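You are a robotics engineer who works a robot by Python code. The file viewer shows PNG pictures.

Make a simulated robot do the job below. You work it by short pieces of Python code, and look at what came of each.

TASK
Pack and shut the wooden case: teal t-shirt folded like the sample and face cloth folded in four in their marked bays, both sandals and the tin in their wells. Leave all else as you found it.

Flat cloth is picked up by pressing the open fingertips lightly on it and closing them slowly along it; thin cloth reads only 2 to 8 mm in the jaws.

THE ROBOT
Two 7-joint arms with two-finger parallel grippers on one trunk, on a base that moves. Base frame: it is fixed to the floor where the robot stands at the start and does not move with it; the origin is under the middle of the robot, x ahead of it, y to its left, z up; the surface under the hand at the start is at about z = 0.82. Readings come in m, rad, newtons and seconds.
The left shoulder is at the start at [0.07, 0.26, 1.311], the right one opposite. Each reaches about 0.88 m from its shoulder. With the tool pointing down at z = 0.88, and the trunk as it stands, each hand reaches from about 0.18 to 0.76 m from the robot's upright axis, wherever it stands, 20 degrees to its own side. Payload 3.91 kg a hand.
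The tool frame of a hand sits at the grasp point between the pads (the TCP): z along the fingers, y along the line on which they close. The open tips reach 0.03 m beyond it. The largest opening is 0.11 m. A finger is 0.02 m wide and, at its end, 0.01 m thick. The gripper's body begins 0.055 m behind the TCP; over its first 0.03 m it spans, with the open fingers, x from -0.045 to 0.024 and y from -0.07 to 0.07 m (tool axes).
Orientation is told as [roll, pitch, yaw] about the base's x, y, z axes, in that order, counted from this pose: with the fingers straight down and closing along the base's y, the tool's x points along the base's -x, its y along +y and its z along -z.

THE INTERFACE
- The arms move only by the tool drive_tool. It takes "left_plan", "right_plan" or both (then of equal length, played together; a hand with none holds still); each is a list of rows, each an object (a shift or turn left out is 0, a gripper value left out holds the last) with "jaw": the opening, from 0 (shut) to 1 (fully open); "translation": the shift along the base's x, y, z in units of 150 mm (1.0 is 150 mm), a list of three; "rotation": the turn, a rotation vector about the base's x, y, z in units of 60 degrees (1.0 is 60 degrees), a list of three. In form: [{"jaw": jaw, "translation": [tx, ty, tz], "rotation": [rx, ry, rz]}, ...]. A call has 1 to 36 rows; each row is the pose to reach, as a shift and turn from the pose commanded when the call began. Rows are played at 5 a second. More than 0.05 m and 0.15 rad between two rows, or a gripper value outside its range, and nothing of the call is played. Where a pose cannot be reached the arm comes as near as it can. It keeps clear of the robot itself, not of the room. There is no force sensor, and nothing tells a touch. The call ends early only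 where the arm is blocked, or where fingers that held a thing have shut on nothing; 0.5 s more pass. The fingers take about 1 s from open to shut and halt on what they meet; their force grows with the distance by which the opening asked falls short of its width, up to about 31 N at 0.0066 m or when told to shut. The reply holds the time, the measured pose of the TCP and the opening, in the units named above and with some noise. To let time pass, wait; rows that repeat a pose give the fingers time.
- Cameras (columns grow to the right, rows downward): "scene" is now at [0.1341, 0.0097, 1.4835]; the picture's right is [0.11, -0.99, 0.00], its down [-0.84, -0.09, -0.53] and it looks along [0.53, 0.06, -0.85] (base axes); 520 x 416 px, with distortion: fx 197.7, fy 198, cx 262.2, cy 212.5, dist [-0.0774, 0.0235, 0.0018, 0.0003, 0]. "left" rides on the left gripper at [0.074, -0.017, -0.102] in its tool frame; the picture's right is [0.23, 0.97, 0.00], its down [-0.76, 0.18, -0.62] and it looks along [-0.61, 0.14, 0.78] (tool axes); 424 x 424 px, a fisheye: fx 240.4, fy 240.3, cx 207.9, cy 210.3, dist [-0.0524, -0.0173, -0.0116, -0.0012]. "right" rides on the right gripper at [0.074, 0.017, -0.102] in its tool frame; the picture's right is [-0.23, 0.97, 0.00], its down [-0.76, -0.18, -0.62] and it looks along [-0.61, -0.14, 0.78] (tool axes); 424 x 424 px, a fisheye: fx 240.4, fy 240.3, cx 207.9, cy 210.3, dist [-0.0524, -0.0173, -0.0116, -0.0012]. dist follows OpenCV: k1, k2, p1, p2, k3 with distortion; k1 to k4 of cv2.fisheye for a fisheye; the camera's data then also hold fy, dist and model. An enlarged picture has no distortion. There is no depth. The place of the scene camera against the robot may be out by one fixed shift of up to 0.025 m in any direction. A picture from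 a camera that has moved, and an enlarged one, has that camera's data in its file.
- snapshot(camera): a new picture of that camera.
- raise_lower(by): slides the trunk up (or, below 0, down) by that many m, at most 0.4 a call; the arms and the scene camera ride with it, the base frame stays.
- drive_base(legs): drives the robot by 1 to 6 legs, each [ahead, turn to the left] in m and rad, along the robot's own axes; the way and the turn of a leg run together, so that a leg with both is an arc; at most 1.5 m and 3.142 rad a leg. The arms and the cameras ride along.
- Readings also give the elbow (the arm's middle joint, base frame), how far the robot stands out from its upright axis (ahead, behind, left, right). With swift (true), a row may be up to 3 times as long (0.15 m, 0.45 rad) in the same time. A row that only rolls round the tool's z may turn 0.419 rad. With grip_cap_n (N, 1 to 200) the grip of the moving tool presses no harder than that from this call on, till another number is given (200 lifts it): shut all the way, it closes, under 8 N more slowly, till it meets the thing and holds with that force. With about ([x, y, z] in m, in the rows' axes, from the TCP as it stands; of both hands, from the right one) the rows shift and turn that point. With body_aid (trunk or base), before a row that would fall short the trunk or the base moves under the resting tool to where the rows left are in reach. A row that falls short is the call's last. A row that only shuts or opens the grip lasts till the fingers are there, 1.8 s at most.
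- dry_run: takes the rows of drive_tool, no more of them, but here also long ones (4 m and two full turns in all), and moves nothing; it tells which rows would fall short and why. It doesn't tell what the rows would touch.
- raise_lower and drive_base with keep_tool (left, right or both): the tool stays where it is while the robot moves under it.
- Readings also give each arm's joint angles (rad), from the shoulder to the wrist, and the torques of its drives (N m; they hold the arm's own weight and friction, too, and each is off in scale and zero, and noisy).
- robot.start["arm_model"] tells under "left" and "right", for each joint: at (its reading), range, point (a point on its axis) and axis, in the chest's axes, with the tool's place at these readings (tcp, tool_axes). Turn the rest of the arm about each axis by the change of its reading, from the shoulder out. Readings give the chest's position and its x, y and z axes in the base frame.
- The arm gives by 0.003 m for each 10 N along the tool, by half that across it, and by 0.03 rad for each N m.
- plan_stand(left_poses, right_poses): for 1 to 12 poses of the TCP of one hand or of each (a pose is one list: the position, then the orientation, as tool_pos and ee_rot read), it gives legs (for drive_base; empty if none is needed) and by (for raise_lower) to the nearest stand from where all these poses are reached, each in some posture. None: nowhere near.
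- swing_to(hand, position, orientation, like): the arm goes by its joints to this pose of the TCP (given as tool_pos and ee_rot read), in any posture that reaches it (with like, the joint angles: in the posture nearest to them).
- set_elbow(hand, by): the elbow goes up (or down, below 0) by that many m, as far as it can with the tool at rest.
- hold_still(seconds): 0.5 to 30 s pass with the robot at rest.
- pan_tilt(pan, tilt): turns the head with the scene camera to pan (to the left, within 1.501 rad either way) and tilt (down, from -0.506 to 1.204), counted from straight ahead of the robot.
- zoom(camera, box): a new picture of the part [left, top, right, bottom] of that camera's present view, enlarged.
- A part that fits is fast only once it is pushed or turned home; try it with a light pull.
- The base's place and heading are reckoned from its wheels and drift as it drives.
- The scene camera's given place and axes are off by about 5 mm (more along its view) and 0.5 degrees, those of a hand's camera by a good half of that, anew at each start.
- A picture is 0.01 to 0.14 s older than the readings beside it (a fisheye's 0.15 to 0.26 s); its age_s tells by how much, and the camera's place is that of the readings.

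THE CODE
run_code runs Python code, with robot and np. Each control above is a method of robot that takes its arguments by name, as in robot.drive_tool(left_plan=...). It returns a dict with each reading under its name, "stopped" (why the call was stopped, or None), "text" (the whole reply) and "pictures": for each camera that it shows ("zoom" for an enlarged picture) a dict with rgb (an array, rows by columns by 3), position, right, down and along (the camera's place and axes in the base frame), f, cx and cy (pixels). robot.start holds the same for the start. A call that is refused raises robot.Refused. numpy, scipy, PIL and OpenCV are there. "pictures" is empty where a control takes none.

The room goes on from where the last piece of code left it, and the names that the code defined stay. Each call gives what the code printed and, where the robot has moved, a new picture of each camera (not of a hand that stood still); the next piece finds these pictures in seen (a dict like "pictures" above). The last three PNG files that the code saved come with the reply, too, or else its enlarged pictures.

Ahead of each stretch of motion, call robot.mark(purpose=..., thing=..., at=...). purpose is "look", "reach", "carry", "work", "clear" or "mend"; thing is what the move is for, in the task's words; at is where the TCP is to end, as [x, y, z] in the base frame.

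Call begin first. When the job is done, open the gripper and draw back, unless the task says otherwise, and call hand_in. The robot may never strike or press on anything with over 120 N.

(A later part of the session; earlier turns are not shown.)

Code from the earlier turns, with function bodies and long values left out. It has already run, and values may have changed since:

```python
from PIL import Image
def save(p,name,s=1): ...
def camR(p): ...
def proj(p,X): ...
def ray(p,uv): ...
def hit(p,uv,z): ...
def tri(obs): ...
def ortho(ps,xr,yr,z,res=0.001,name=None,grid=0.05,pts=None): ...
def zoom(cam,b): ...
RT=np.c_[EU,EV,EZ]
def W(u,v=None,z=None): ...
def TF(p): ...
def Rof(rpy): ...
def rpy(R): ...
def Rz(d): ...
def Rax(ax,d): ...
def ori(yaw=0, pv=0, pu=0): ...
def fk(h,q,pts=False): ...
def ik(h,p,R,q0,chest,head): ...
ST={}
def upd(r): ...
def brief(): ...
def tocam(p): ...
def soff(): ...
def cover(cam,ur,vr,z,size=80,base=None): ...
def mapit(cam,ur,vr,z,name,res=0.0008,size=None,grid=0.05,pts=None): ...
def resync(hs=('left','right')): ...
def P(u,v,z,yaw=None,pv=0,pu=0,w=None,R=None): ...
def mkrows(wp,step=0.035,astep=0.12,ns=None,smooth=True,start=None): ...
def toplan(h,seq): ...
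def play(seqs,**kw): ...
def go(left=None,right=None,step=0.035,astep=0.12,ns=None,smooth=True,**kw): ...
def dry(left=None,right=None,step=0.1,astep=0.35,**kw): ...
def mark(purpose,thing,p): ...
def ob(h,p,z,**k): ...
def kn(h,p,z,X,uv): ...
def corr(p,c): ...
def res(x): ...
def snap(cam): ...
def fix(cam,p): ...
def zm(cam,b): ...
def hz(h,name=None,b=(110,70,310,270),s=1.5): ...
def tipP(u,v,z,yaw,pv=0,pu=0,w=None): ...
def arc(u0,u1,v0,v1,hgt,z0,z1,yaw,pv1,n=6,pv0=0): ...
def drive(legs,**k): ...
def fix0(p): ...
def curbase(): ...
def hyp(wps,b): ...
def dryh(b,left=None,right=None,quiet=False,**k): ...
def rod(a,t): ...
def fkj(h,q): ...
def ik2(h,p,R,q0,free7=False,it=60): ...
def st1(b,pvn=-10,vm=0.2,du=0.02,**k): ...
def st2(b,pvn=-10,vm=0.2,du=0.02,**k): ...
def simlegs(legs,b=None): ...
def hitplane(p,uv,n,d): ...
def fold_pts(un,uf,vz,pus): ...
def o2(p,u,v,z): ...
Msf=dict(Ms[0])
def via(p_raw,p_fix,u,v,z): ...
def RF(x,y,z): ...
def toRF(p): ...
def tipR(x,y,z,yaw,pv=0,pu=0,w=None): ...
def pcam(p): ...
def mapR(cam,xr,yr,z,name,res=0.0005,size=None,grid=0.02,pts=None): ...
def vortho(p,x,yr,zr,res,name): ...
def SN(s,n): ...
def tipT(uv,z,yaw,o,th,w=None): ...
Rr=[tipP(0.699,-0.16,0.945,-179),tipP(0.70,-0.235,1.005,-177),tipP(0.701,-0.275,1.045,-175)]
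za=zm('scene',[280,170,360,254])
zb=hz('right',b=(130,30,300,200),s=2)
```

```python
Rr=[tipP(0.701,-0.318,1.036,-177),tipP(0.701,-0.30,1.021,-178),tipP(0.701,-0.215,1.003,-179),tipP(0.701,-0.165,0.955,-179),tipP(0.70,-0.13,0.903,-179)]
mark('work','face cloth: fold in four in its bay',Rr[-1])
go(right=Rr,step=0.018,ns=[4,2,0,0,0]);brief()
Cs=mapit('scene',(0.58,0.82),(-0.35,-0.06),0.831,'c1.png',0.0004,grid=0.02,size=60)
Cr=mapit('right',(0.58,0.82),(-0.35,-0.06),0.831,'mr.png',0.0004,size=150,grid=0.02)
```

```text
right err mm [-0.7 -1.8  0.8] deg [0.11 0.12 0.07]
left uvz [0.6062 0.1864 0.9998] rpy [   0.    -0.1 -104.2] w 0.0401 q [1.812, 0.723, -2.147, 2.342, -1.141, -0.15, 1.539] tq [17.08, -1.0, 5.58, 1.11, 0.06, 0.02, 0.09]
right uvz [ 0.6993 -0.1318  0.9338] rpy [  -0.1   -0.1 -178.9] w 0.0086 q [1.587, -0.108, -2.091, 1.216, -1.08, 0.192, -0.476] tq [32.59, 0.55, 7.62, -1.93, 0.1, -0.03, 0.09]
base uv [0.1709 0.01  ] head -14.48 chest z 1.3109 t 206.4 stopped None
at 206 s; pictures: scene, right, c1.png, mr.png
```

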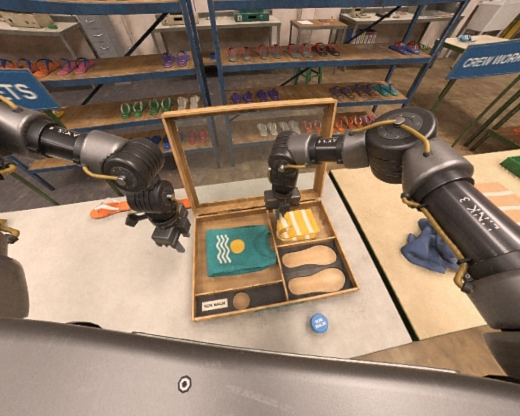

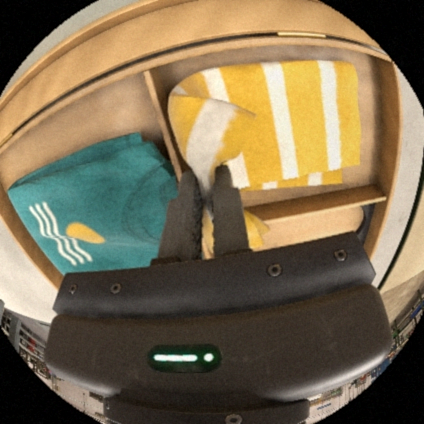

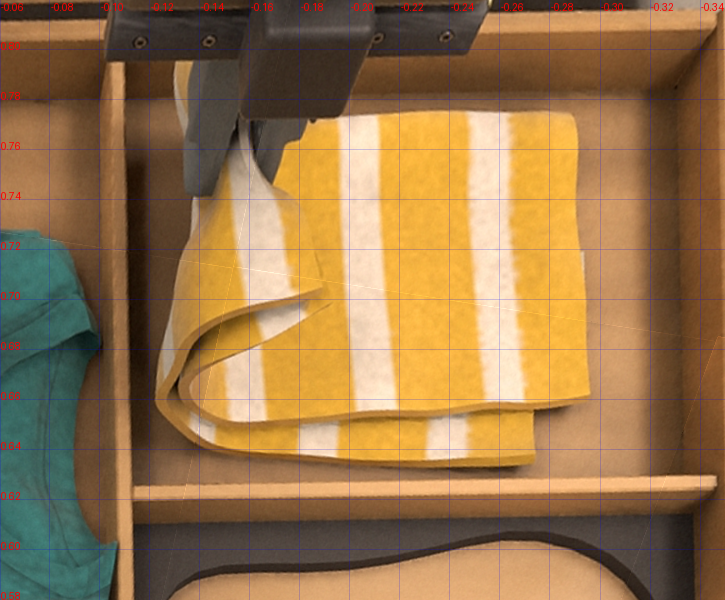

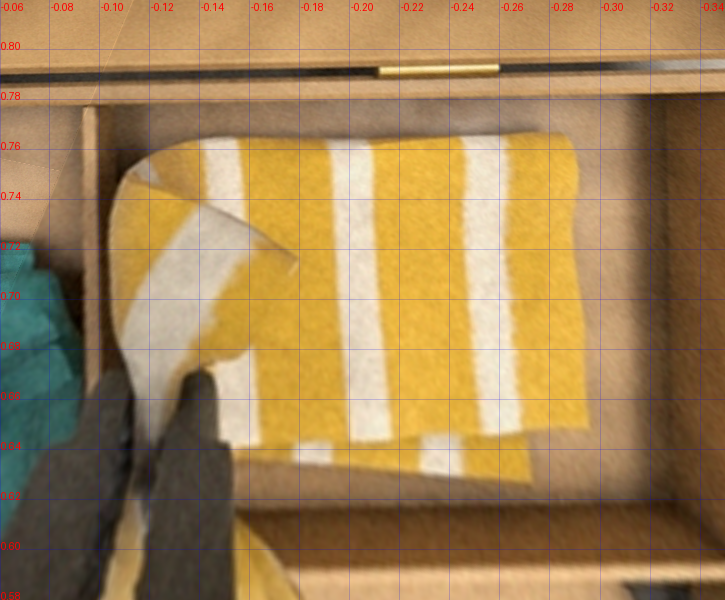

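```python
Rr=[tipP(0.701,-0.17,0.905,-179),tipP(0.702,-0.21,0.885,-179),tipP(0.703,-0.234,0.856,-179),tipP(0.703,-0.237,0.8365,-179)]
go(right=Rr,step=0.018,ns=[0,0,0,3]);brief()
Cs=mapit('scene',(0.58,0.82),(-0.35,-0.06),0.836,'c1.png',0.0004,grid=0.02,size=60)
Cr=mapit('right',(0.58,0.82),(-0.35,-0.06),0.836,'mr.png',0.0004,size=150,grid=0.02)
```

```text
right err mm [-0.7 -1.4  2.1] deg [0.11 0.12 0.07]
left uvz [0.6058 0.1862 1.    ] rpy [   0.1   -0.1 -104.3] w 0.0401 q [1.812, 0.723, -2.147, 2.342, -1.141, -0.15, 1.539] tq [16.51, -1.53, 5.22, 0.52, 0.07, -0.01, 0.08]
right uvz [ 0.7023 -0.2384  0.8686] rpy [  -0.1   -0.1 -178.9] w 0.0086 q [1.496, 0.056, -2.211, 1.162, -0.941, 0.175, -0.656] tq [31.25, -0.41, 6.08, -2.53, 0.38, -0.02, 0.0]
base uv [0.1709 0.01  ] head -14.48 chest z 1.3108 t 209.2 stopped None
at 209 s; pictures: scene, right, c1.png, mr.png
```

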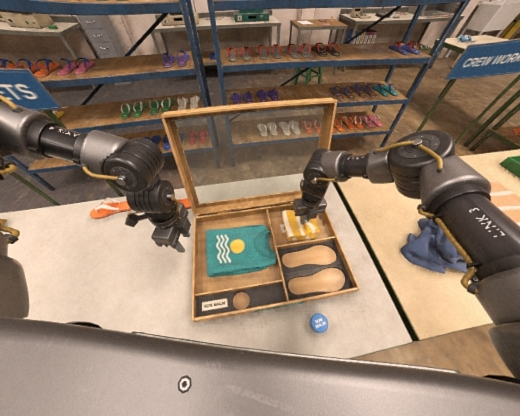

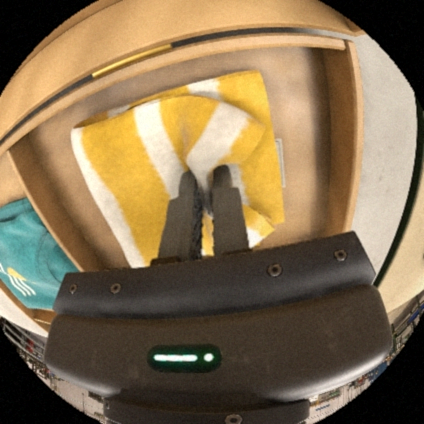

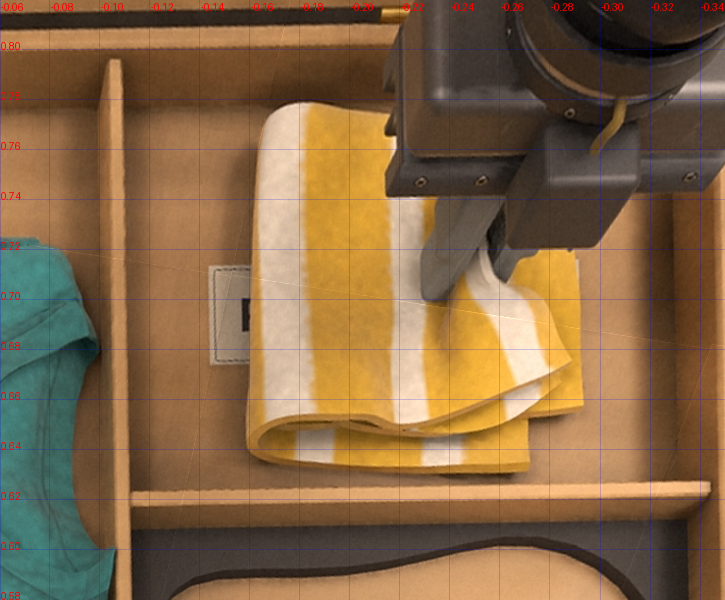

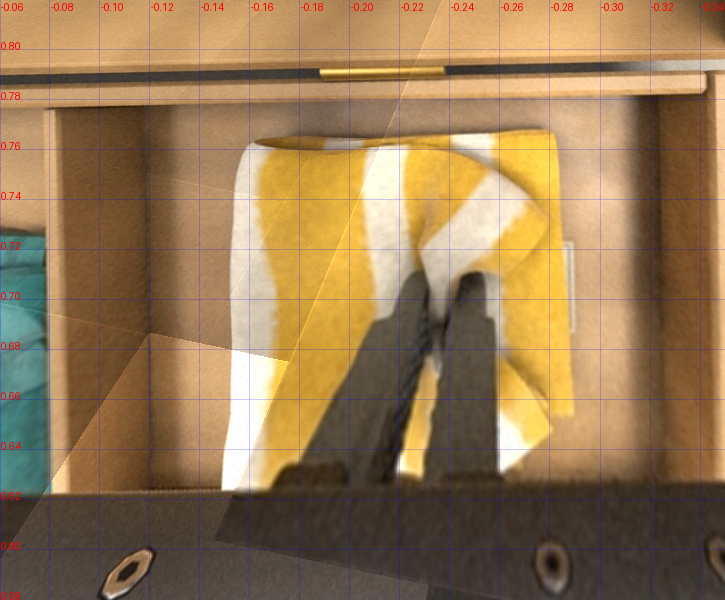

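```python
mark('clear','face cloth',[0.703,-0.265,0.868])
go(right=[tipP(0.703,-0.243,0.8375,-179,0,-5,w=0.02),tipP(0.703,-0.265,0.8395,-179,0,-5,w=0.064),tipP(0.703,-0.265,0.8395,-179,0,-5)],ns=[3,6,1],smooth=False);brief()
Cs=mapit('scene',(0.58,0.82),(-0.35,-0.06),0.836,'c1.png',0.0004,grid=0.02,size=60)
hz('right',b=(90,40,320,270),s=2);
```

```text
right err mm [-0.8 -0.2  1.7] deg [ 0.42 -0.19  0.13]
left uvz [0.606  0.1867 0.9998] rpy [   0.1   -0.1 -104.2] w 0.0401 q [1.812, 0.723, -2.147, 2.342, -1.141, -0.15, 1.539] tq [16.69, -1.02, 5.42, 0.98, 0.04, 0.05, 0.09]
right uvz [ 0.7022 -0.2626  0.8711] rpy [   4.6    0.1 -178.9] w 0.0644 q [1.511, 0.056, -2.243, 1.166, -0.979, 0.141, -0.658] tq [31.56, 0.85, 5.36, -2.43, -0.32, -0.18, -0.07]
base uv [0.1709 0.01  ] head -14.48 chest z 1.3107 t 211.3 stopped None
at 211 s; pictures: scene, right, c1.png, right_z.png
```

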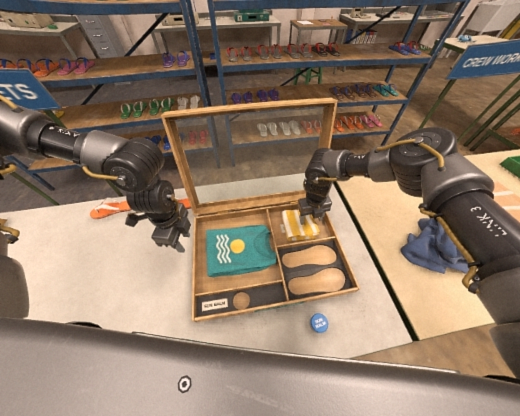

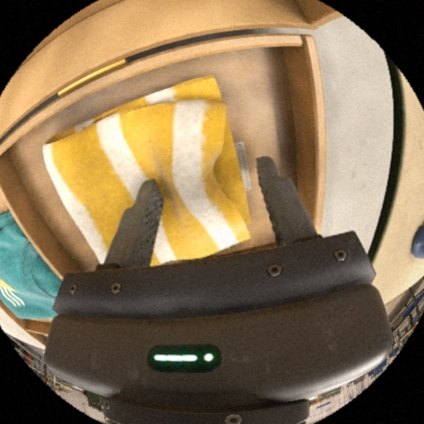

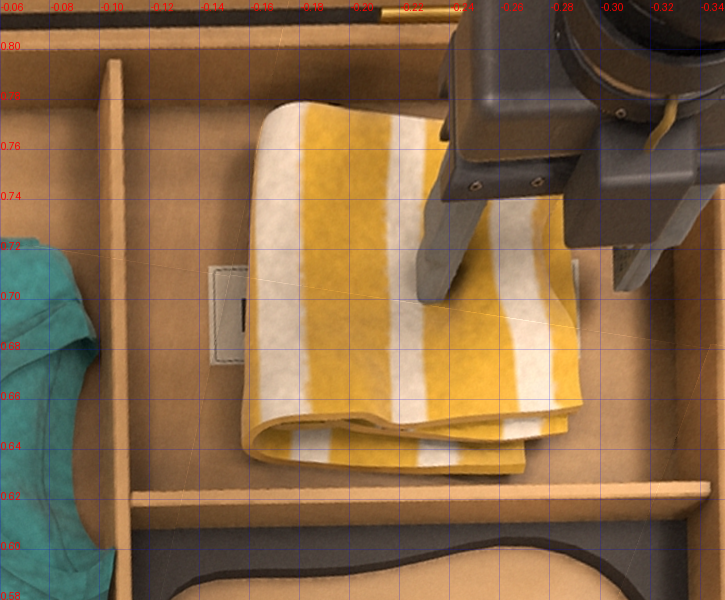

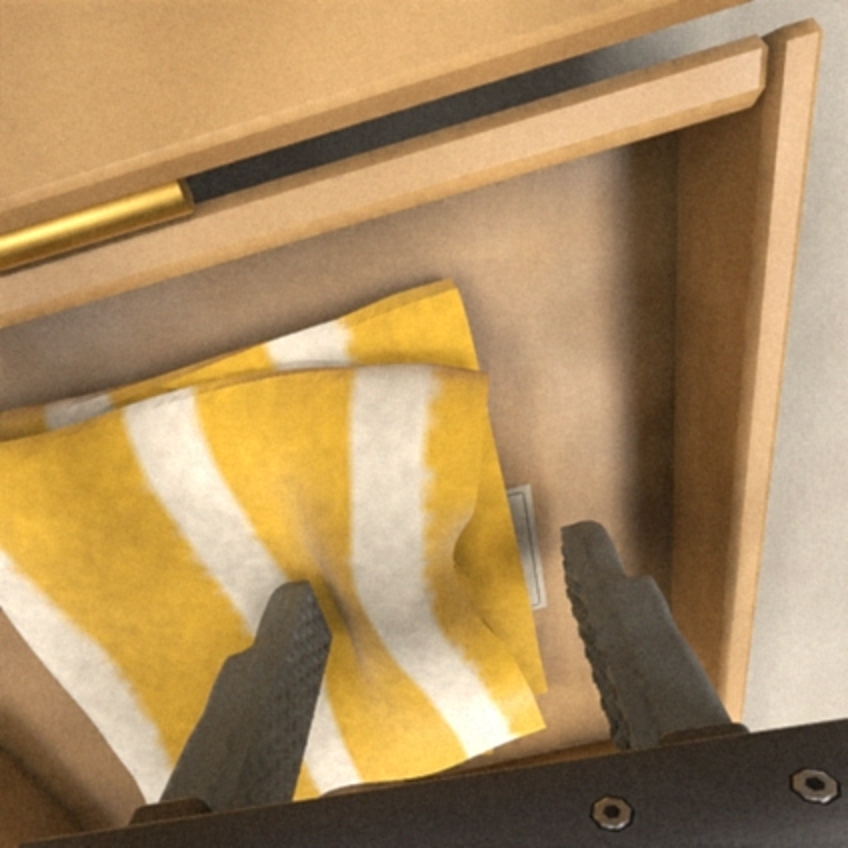

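```python
mark('clear','face cloth',[0.60,-0.27,0.98])
go(right=[tipP(0.701,-0.265,0.885,-179,0,-2),tipP(0.60,-0.27,0.955,-179,0,0,w=0.09)],ns=[3,0]);brief()
Cs=mapit('scene',(0.58,0.82),(-0.35,-0.06),0.836,'c1.png',0.0004,grid=0.02,size=60)
Cr=mapit('right',(0.38,0.82),(-0.36,-0.06),0.836,'mr.png',0.0005,size=130,grid=0.02)
```

```text
right err mm [-1.2 -1.1  0. ] deg [-0.17  0.11  0.07]
left uvz [0.6058 0.1859 1.0002] rpy [   0.1   -0.1 -104.2] w 0.0401 q [1.815, 0.723, -2.147, 2.344, -1.143, -0.148, 1.541] tq [16.55, -1.65, 5.45, 0.59, 0.1, -0.01, 0.11]
right uvz [ 0.5988 -0.2711  0.985 ] rpy [   0.2   -0.1 -178.9] w 0.0904 q [1.758, 0.346, -2.105, 1.868, -1.077, 0.037, -0.361] tq [29.75, 0.3, 8.39, -1.21, 0.22, -0.1, 0.11]
base uv [0.1709 0.01  ] head -14.48 chest z 1.3098 t 213.7 stopped None
at 214 s; pictures: scene, right, c1.png, mr.png
```

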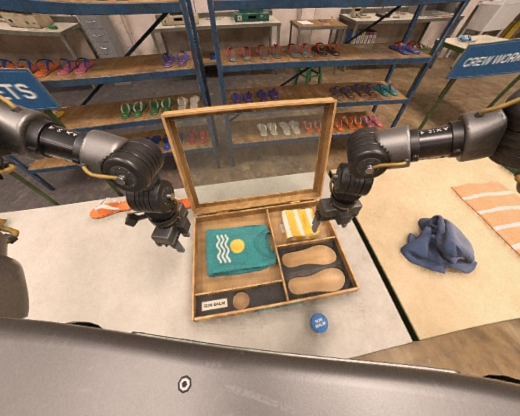

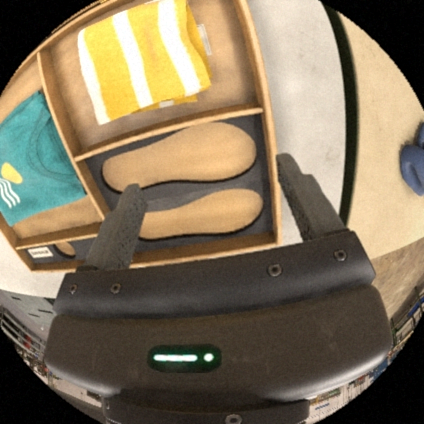

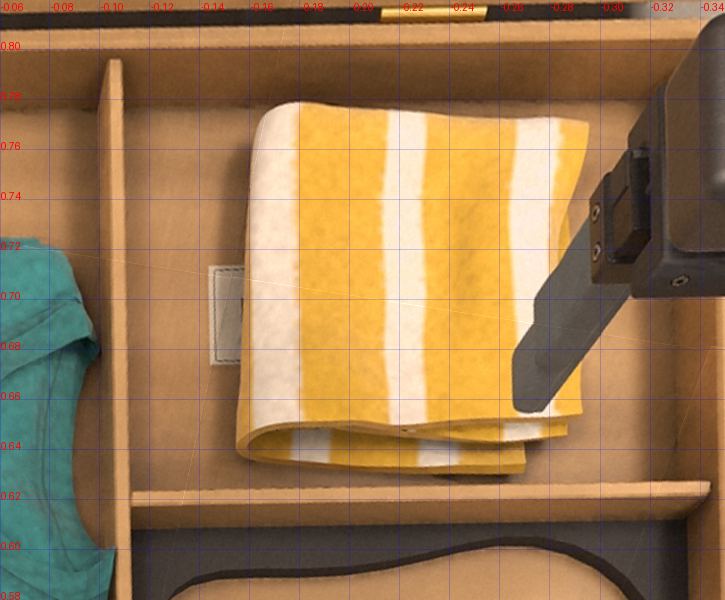

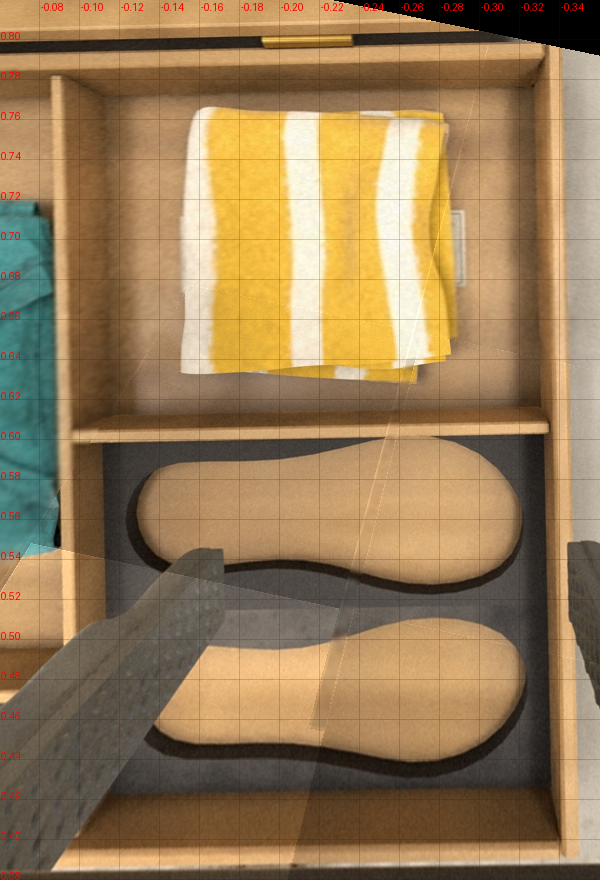

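```python
Cw=mapit('scene',(0.3,0.64),(-0.36,0.12),0.837,'c1.png',0.0004,grid=0.02,size=60)
legs=[[-0.125,np.radians(40)],[0,np.radians(49.5)],[0.35,0],[0.125,np.radians(-75)]];print(simlegs(legs))
mark('reach','sandals',[0.70,0.4,0.99])
drive(legs);brief()
Ss=mapit('scene',(0.76,1.02),(0.12,0.72),0.834,'ms.png',0.0005,grid=0.02,size=60)
```

```text
[(np.float64(0.047), np.float64(-0.001), np.float64(25.5)), (np.float64(0.047), np.float64(-0.001), np.float64(75.0)), (np.float64(0.138), np.float64(0.337), np.float64(75.0)), (np.float64(0.23), np.float64(0.408), np.float64(-0.0))]
left uvz [0.6051 0.6976 0.9995] rpy [ -0.   -0.1 -87.5] w 0.0401 q [1.812, 0.723, -2.143, 2.344, -1.145, -0.148, 1.541] tq [17.09, -1.18, 5.44, 0.84, 0.1, 0.07, 0.07]
right uvz [0.7298 0.258  0.985 ] rpy [  -0.1   -0.1 -162.1] w 0.0904 q [1.756, 0.353, -2.101, 1.869, -1.075, 0.037, -0.365] tq [30.37, 0.73, 8.29, -1.04, 0.18, -0.02, 0.02]
base uv [0.2359 0.4036] head 2.14 chest z 1.3098 t 223.9 stopped None
at 224 s; pictures: scene, right, left, c1.png, ms.png
```

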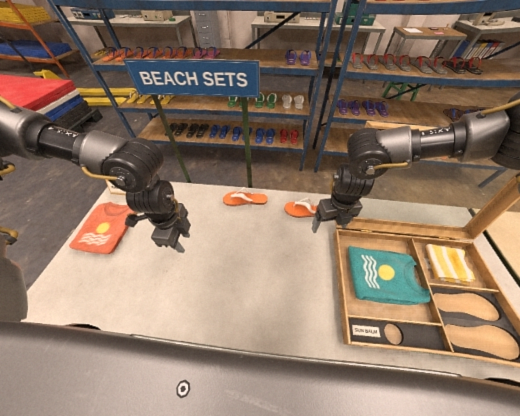

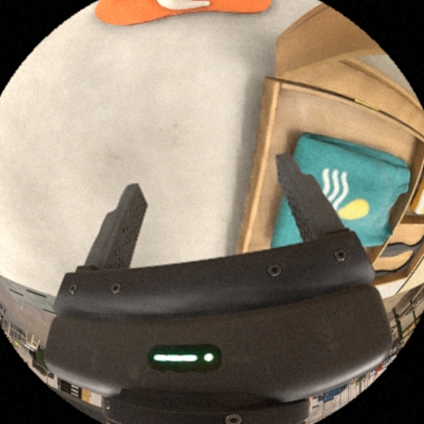

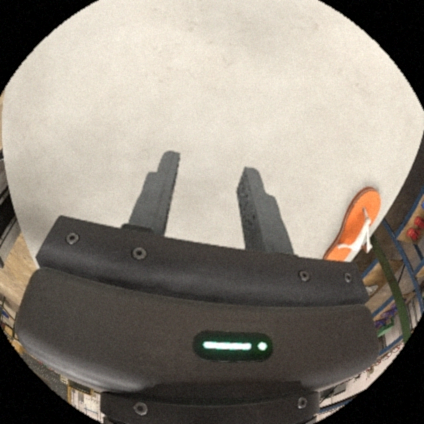

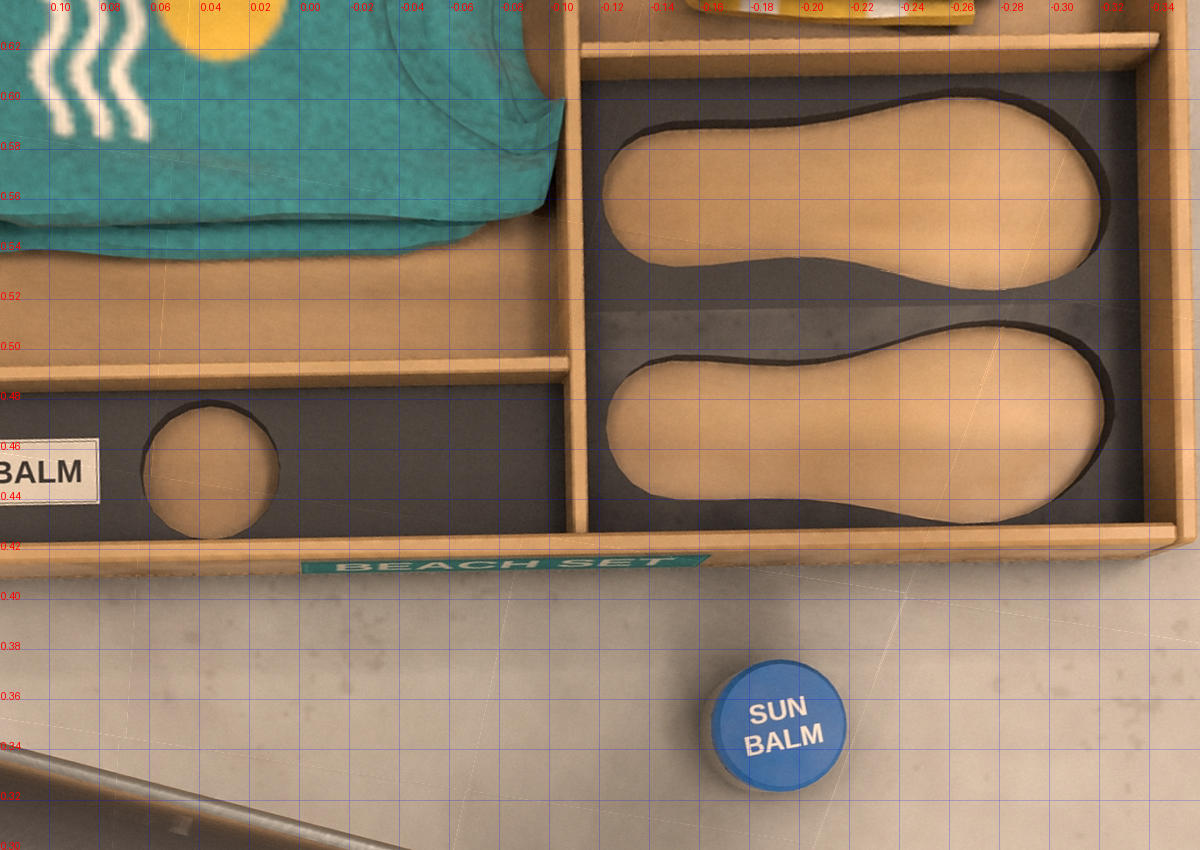

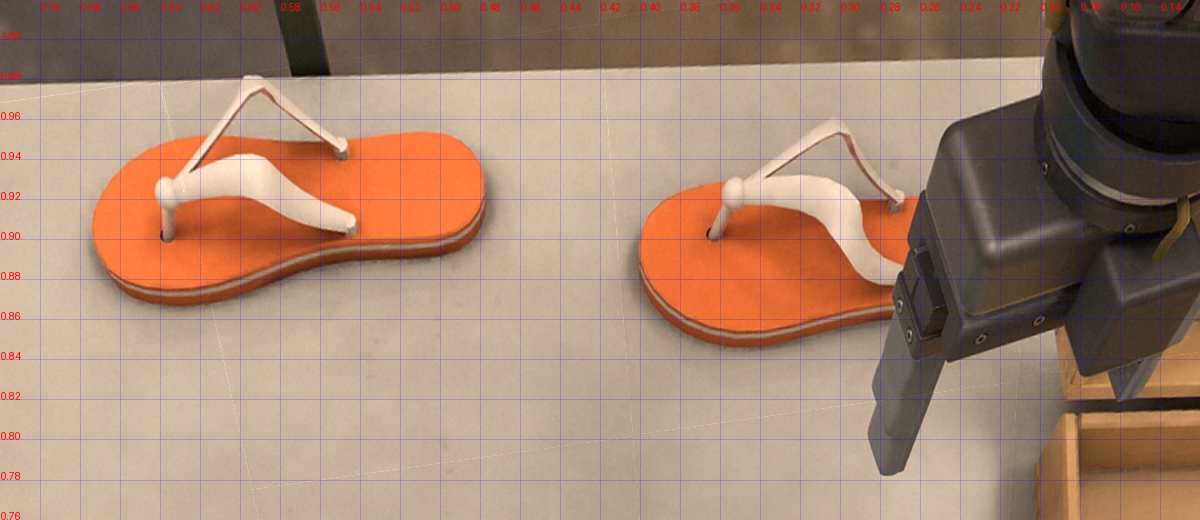

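```python
def sand(u,v,z,yaw,lean,w=None):
    # tool leans about its closing axis, top toward the camera side (over the toe)
    R=RT@Rz(yaw+90)@RT.T@ori(-90,0,-lean);d=TF(R[:,2]);return (np.array([u,v,z])-0.03*d,R,None if w is None else w/0.11)
for ln in (15,25):
    dry(left=[sand(0.85,0.55,0.93,-97,ln),sand(0.926,0.515,0.88,-97,ln),sand(0.926,0.515,0.827,-97,ln)])
    dry(right=[sand(0.8,0.29,0.94,-100,ln),sand(0.893,0.245,0.88,-90,ln),sand(0.893,0.245,0.827,-90,ln)])
cb=curbase()
def armpts(h,pose,cz,q0=None):
    ch=np.array([cb[0],cb[1],cz]);Rc=RT@Rz(cb[2])
    q,e,Ps=ik2(h,Rz(cb[2]).T@(pose[0]-ch),Rc.T@pose[1],q0 if q0 is not None else ST[h+'_joint angles'],it=150)
    return np.round(q,2),round(e,4),(Ps@Rz(cb[2]).T+ch)[3:]
for cz in (1.31,1.22,1.15):
    print(cz,armpts('right',sand(0.893,0.245,0.827,-90,22),cz,[1.5,0,-2.2,1.0,-1,0.3,-2]),armpts('left',sand(0.926,0.515,0.827,-97,22),cz,[1.5,0,-2.2,1.0,-1,0.3,0.8])[:2])
```

```text
5 rows: left hand would fall short: row 5 (row 5: joint 3 at its end (1 is at the shoulder); short by 0.054 m and 0.0 rad; the last pose is in reach with the trunk moved by -0.05 m; with body_aid the robot looks for a place from which the rows are in reach)
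7 rows: right hand would fall short: row 7 (row 7: joint 3 at its end (1 is at the shoulder); short by 0.013 m and 0.0 rad; another posture of the arm reaches the last pose; with body_aid the robot looks for a place from which the rows are in reach)
5 rows: left hand would fall short: row 5 (row 5: joint 3 at its end (1 is at the shoulder); short by 0.037 m and 0.0 rad; the last pose is in reach with the trunk moved by -0.05 m; with body_aid the robot looks for a place from which the rows are in reach)
7 rows: right hand would fall short: row 6, 7 (row 6: joint 3 at its end (1 is at the shoulder); short by 0.027 m and 0.035 rad; another posture of the arm reaches the last pose; with body_aid the robot looks for a place from which the rows are in reach)
1.31 (array([ 1.35, -0.23, -2.55,  0.47, -1.16,  0.43, -2.21]), np.float64(0.0198), array([[0.6413, 0.2862, 1.1707],
       [0.8469, 0.3667, 1.0928],
       [0.8722, 0.3184, 1.0377],
       [0.8736, 0.2994, 0.9861]])) (array([ 1.31, -0.07, -2.55,  0.38, -0.33,  0.94,  1.08]), np.float64(0.0159))
1.22 (array([ 1.49, -0.25, -2.55,  0.49, -1.3 ,  0.53, -2.29]), np.float64(0.0003), array([[0.6719, 0.2702, 1.1668],
       [0.8632, 0.3763, 1.0833],
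       [0.8927, 0.3272, 1.0311],
       [0.8928, 0.3066, 0.9801]])) (array([ 1.44, -0.1 , -2.38,  0.34, -0.76,  0.99,  0.76]), np.float64(0.0002))
1.15 (array([ 1.69, -0.19, -2.49,  0.75, -1.32,  0.54, -2.21]), np.float64(0.0002), array([[0.6814, 0.2507, 1.1693],
       [0.861 , 0.3744, 1.0838],
       [0.8928, 0.3273, 1.031 ],
       [0.8929, 0.3067, 0.98  ]])) (array([ 1.6 , -0.03, -2.24,  0.52, -0.93,  0.9 ,  0.69]), np.float64(0.0002))
at 224 s; pictures: scene
```

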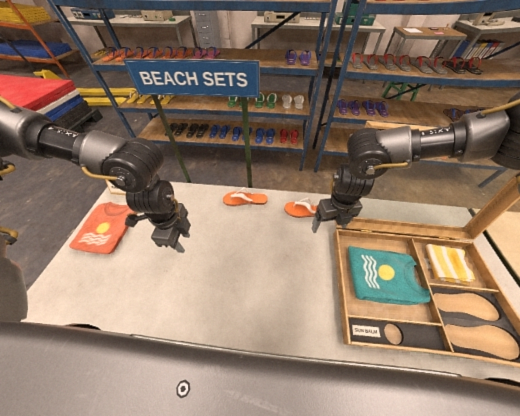

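```python
sn=snap('scene')
for n,a,b in [('br',(311,74),(259,97)),('tr',(313,45),(259,61)),('bl',(204,70),(133,94)),('post',(291,150),(249,180))]:
    print(n,tri([(Msf,a),(sn,b)]))
```

```text
br (array([0.9381, 0.5108, 1.2552]), [0.0031045050973214044, 0.0031045050973213134])
tr (array([0.9758, 0.5158, 1.3301]), [0.004008866086734346, 0.0040088660867344614])
bl (array([0.9192, 0.882 , 1.2601]), [0.0011505488268853245, 0.0011505488268855437])
post (array([0.9056, 0.5475, 0.9577]), [0.003929901445834422, 0.003929901445834306])
at 224 s; pictures: none, as the robot has not moved
```

```python
za=zm('scene',[115,45,315,205]);save(za,'s.png',2)
zb=zm('left',[300,200,424,400]);save(zb,'left_z.png',2)
im=Image.fromarray(Msf['rgb'][30:170,190:330]).resize((980,980),Image.BICUBIC);im.save('old.png')
```

```text
at 224 s; pictures: s.png, left_z.png, old.png
```

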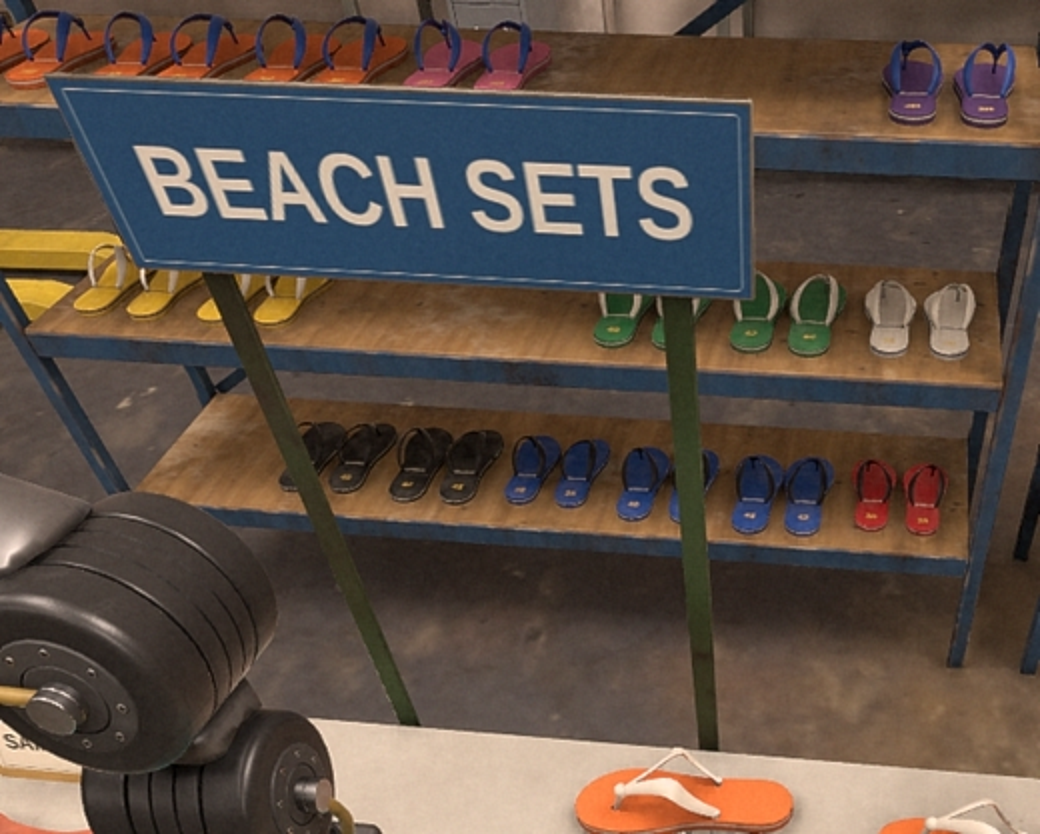

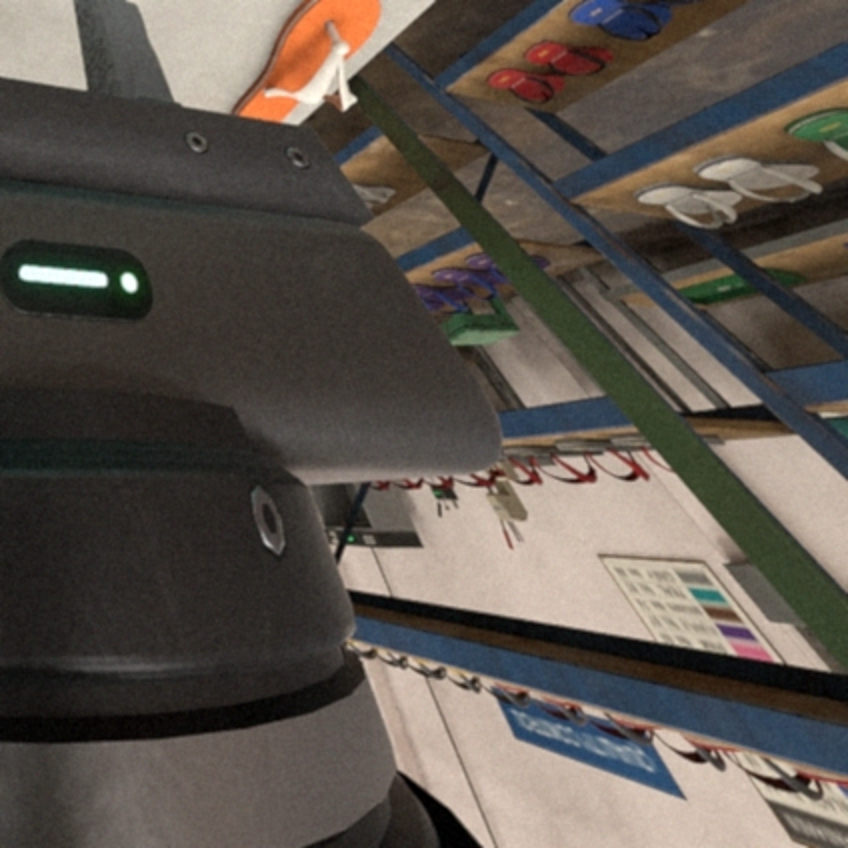

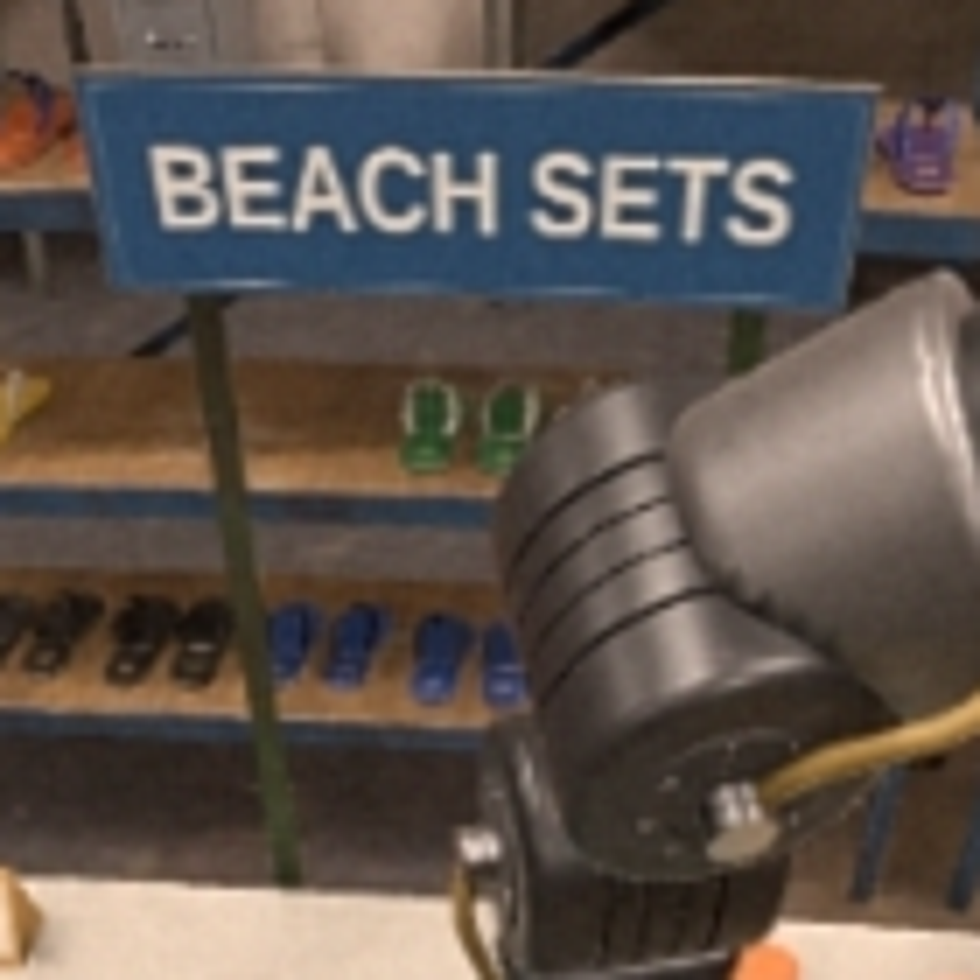

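```python
def bear(p,uv): d=ray(p,uv);d=d[:,:2]/np.linalg.norm(d[:,:2],axis=1)[:,None];return p['position'][:2],d
o1,d1=bear(za,np.array([[708,740],[679,310]])/2);o2_,d2=bear(zb,np.array([[400,135],[760,545]])/2);print(d1,d2)
t=np.linalg.solve(np.c_[d1.mean(0),-d2.mean(0)],o2_-o1);post=o1+t[0]*d1.mean(0);print('post',post)
print(hitplane(za,np.array([[753,298],[751,100],[140,268]])/2,[1,0,0],post[0]-0.012))
for n,a,b in [('br',(843,308),(753,298)),('tr',(878,90),(751,100)),('bl',(112,290),(140,268))]:
    print(n,tri([(Msf,np.array(a)/7+[190,30]-0.5),(za,np.array(b)/2)]))
```

```text
[[0.9743 0.2251]
 [0.9748 0.2232]] [[ 0.9032 -0.4292]
 [ 0.9008 -0.4343]]
post [1.0054 0.5694]
[[0.9934 0.5193 1.2331]
 [0.9934 0.5192 1.3308]
 [0.9934 0.9217 1.2271]]
br (array([0.9518, 0.5125, 1.2502]), [0.0011288082172273032, 0.001128808217227665])
tr (array([0.954 , 0.5127, 1.3399]), [0.0019935843263581454, 0.001993584326358353])
bl (array([0.9537, 0.8898, 1.2448]), [8.358597307596196e-05, 8.35859730755204e-05])
at 224 s; pictures: none, as the robot has not moved
```

```python
for cz in (1.2,1.15,1.1):
  for ln in (0,8):
    q,e,pp=armpts('left',sand(0.926,0.512,0.827,-97,ln),cz,[1.5,0,-2.2,1.0,-1,0.3,0.8]);print(cz,ln,q,e,pp[1:3].round(3).tolist())
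```

```text
1.2 0 [ 1.53 -0.26 -2.55  0.41 -0.97  0.82  0.81] 0.0077 [[0.87, 0.482, 1.1], [0.917, 0.515, 1.048]]
1.2 8 [ 1.51 -0.22 -2.54  0.35 -0.89  0.94  0.8 ] 0.0003 [[0.88, 0.511, 1.096], [0.929, 0.543, 1.045]]
1.15 0 [ 1.63 -0.26 -2.55  0.46 -1.03  0.88  0.79] 0.0038 [[0.874, 0.477, 1.096], [0.922, 0.514, 1.047]]
1.15 8 [ 1.62 -0.19 -2.44  0.44 -1.01  0.91  0.73] 0.0002 [[0.884, 0.51, 1.098], [0.93, 0.542, 1.045]]
1.1 0 [ 1.73 -0.26 -2.55  0.5  -1.07  0.94  0.78] 0.0028 [[0.873, 0.475, 1.093], [0.923, 0.513, 1.047]]
1.1 8 [ 1.71 -0.18 -2.42  0.49 -1.08  0.94  0.71] 0.0002 [[0.884, 0.507, 1.097], [0.93, 0.542, 1.045]]
at 224 s; pictures: none, as the robot has not moved
```

```python
def sand(u,v,z,yaw,lean,w=None,pv=0):
    R=RT@Rz(yaw+90)@RT.T@ori(-90,pv,-lean);d=TF(R[:,2]);return (np.array([u,v,z])-0.03*d,R,None if w is None else w/0.11)
L=[sand(0.70,0.60,1.02,-92,2,w=0.06),sand(0.79,0.52,1.05,-97,3,w=0.075)];Rr=[sand(0.745,0.29,1.01,-125,8,w=0.08),sand(0.79,0.27,1.05,-92,20,w=0.075)]
r=dry(left=L,right=Rr,step=0.04)
mark('reach','sandals',[0.91,0.38,0.915])
if 'every row' in r['text']:
    go(left=L,right=Rr,astep=0.14)
    upd(robot.raise_lower(by=-0.145));resync();brief()
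    L=[sand(0.86,0.51,0.895,-97,3),sand(0.92,0.505,0.885,-97,3,pv=-2)];Rr=[sand(0.85,0.26,0.895,-91,21),sand(0.89,0.245,0.885,-90,22)]
    r=dry(left=L+[sand(0.926,0.51,0.826,-97,3,pv=-2)],right=Rr+[sand(0.893,0.245,0.828,-90,22)],step=0.03)
```

```text
8 rows: every row is in reach
left err mm [-0.8 -0.2  0.3] deg [-0.31  0.15  0.01]
right err mm [0.  0.6 0.1] deg [ 0.   -0.   -0.12]
left uvz [0.7899 0.521  0.9358] rpy [  0.   -3.3 -97. ] w 0.0749 q [1.885, 0.188, -2.012, 1.546, -1.14, 0.339, 1.208] tq [22.61, 1.02, 5.96, -2.45, 0.28, -0.04, 0.06]
right uvz [0.7904 0.2801 0.9345] rpy [  0.1 -20.1 -92.2] w 0.076 q [2.005, -0.049, -2.33, 1.511, -1.203, 0.471, -1.669] tq [30.45, 3.03, 5.1, -4.44, -0.63, -0.1, 0.04]
base uv [0.2358 0.4036] head 2.14 chest z 1.1656 t 228.8 stopped None
8 rows: every row is in reach
at 229 s; pictures: scene, right, left
```

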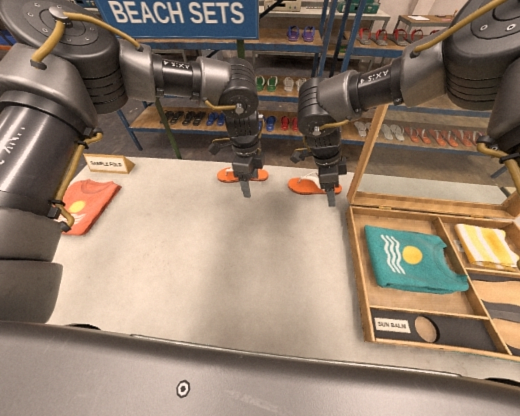

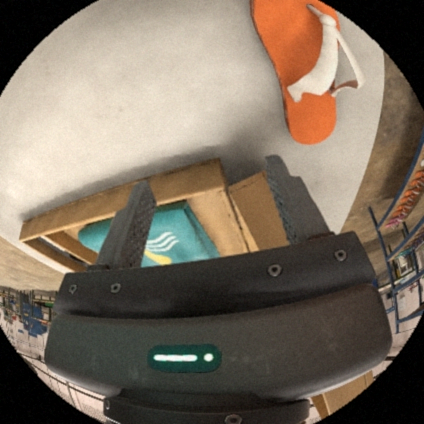

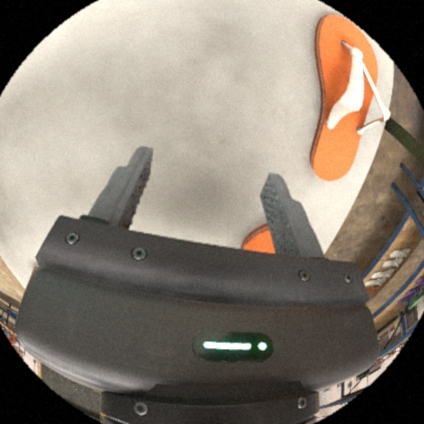

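```python
A1l=mapit('left',(0.84,0.98),(0.46,0.70),0.833,'ml1.png',0.0003,size=110,grid=0.01)
A1r=mapit('right',(0.83,0.97),(0.18,0.42),0.833,'mr1.png',0.0003,size=110,grid=0.01)
go(left=L,right=Rr,step=0.025);brief()
A2l=mapit('left',(0.84,0.98),(0.46,0.70),0.833,'ml2.png',0.0003,size=130,grid=0.01)
A2r=mapit('right',(0.83,0.97),(0.18,0.42),0.833,'mr2.png',0.0003,size=130,grid=0.01)
def vcat(ns,out):
    ims=[Image.open(n) for n in ns];o=Image.new('RGB',(max(i.width for i in ims),sum(i.height for i in ims)));y=0
    for i in ims: o.paste(i,(0,y));y+=i.height
    o.save(out)
vcat(['ml1.png','ml2.png'],'L.png');vcat(['mr1.png','mr2.png'],'R.png')
print(A1l[0]['position'],A2l[0]['position'],A1r[0]['position'],A2r[0]['position'])
```

```text
left err mm [-0.1  0.1 -0.2] deg [ 0.2   0.08 -0.22]
right err mm [-0.3 -0.9 -1.4] deg [0.11 0.37 0.03]
left uvz [0.9191 0.5068 0.9147] rpy [  1.9  -2.8 -97.2] w 0.0749 q [1.747, -0.173, -2.354, 0.639, -1.087, 0.759, 0.791] tq [25.7, 1.35, 1.9, -4.83, 0.3, -0.05, 0.12]
right uvz [0.8897 0.2554 0.9114] rpy [ -0.4 -21.9 -89.8] w 0.076 q [1.826, -0.19, -2.581, 0.904, -1.23, 0.661, -2.114] tq [35.91, 2.83, 2.72, -5.81, -0.44, -0.18, 0.03]
base uv [0.2359 0.4036] head 2.14 chest z 1.1643 t 230.6 stopped None
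[0.7821 0.6023 1.0342] [0.9082 0.5878 1.0132] [0.8132 0.3875 1.0036] [0.9086 0.3657 0.977 ]
at 231 s; pictures: scene, right, left, mr2.png, L.png, R.png
```

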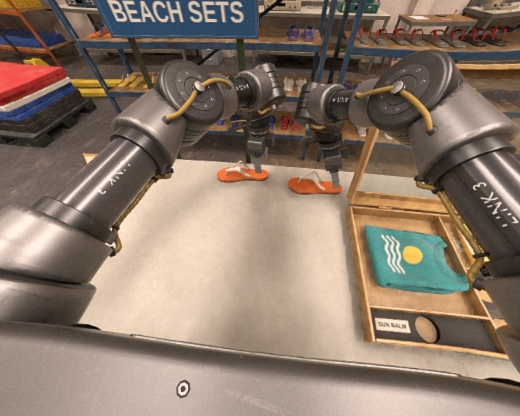

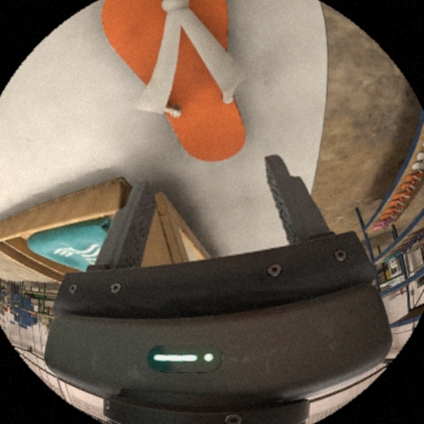

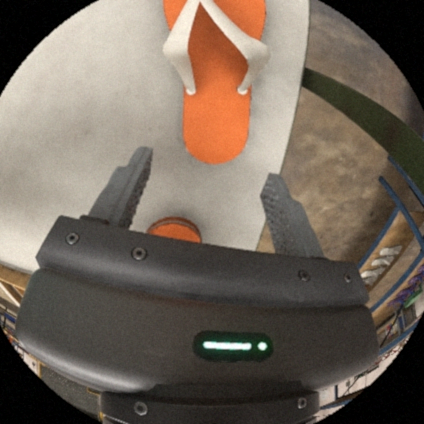

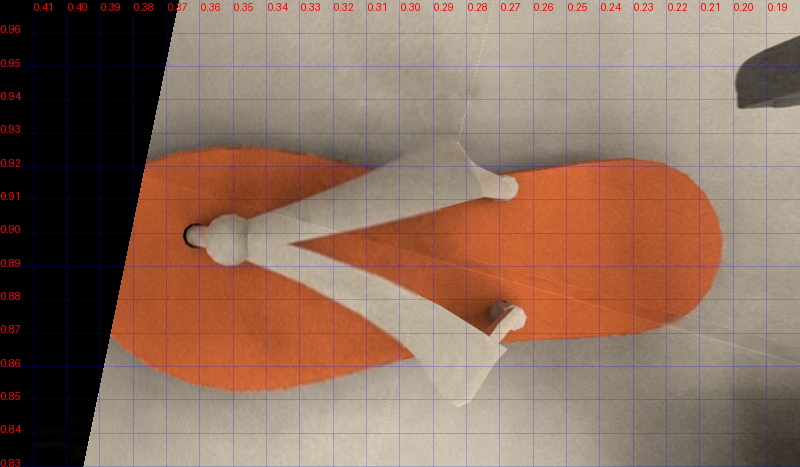

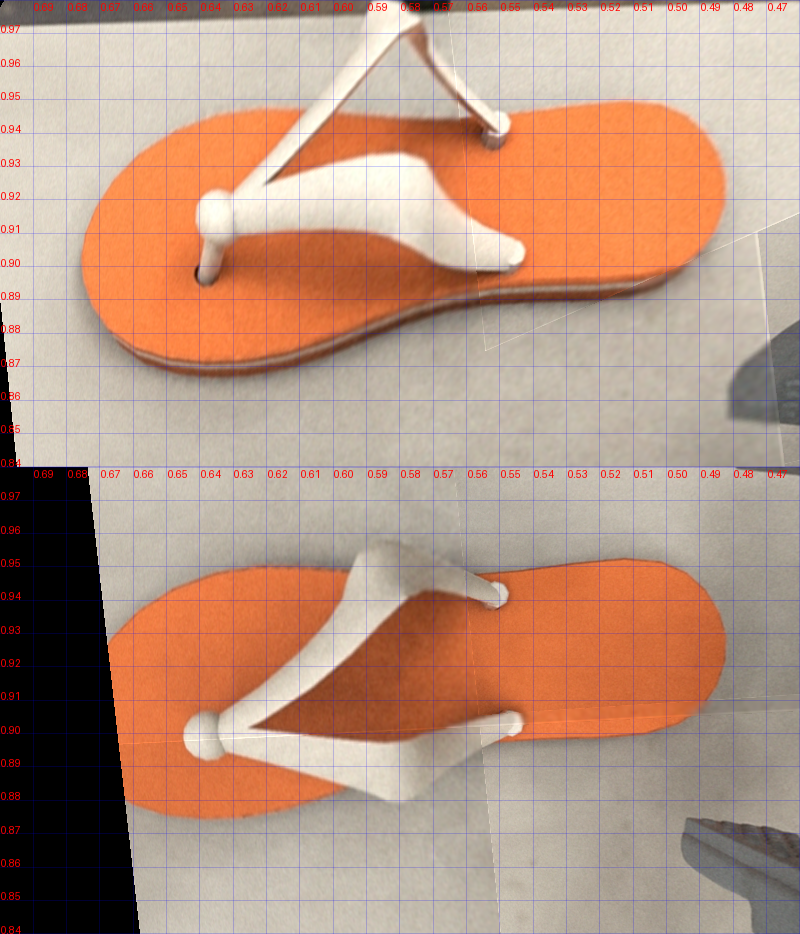

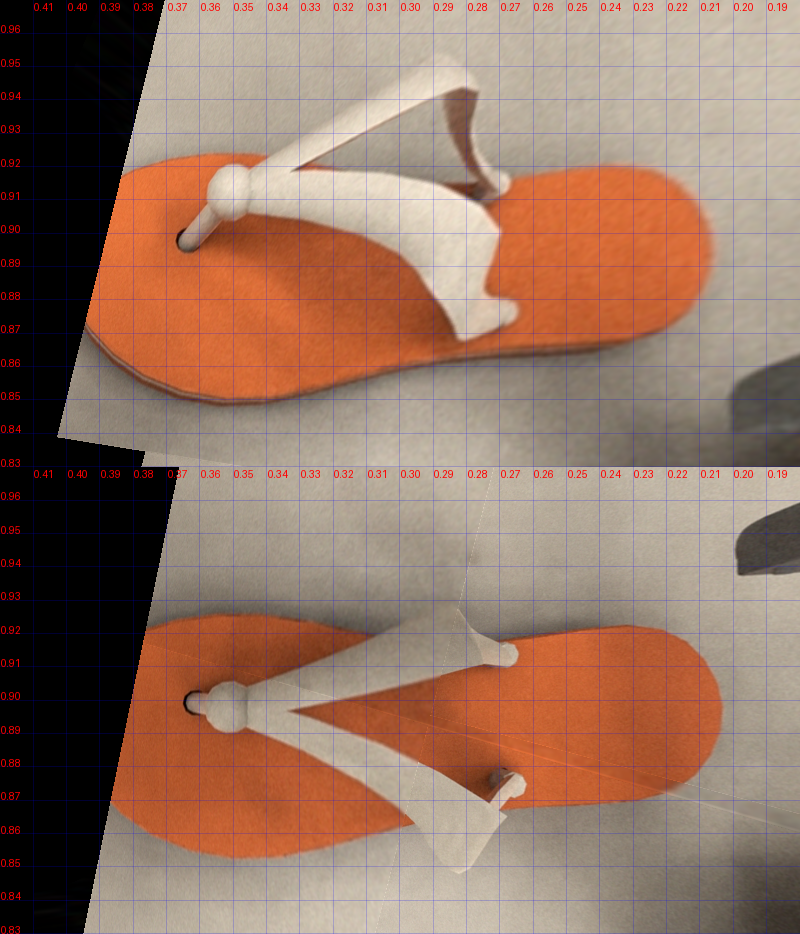

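```python
import time, inspect
brief()
pl=snap('left');pr=snap('right');ps=snap('scene')
from PIL import Image
Image.fromarray(np.hstack([pl['rgb'],pr['rgb']])).resize((1696,848),Image.LANCZOS).save('h.png')
Image.fromarray(ps['rgb']).resize((1040,832),Image.LANCZOS).save('s.png')
```

```text
left uvz [0.9191 0.5068 0.9147] rpy [  1.9  -2.8 -97.2] w 0.0749 q [1.747, -0.173, -2.354, 0.639, -1.087, 0.759, 0.791] tq [25.7, 1.35, 1.9, -4.83, 0.3, -0.05, 0.12]
right uvz [0.8897 0.2554 0.9114] rpy [ -0.4 -21.9 -89.8] w 0.076 q [1.826, -0.19, -2.581, 0.904, -1.23, 0.661, -2.114] tq [35.91, 2.83, 2.72, -5.81, -0.44, -0.18, 0.03]
base uv [0.2359 0.4036] head 2.14 chest z 1.1643 t 230.6 stopped None
at 231 s; pictures: h.png, s.png
```

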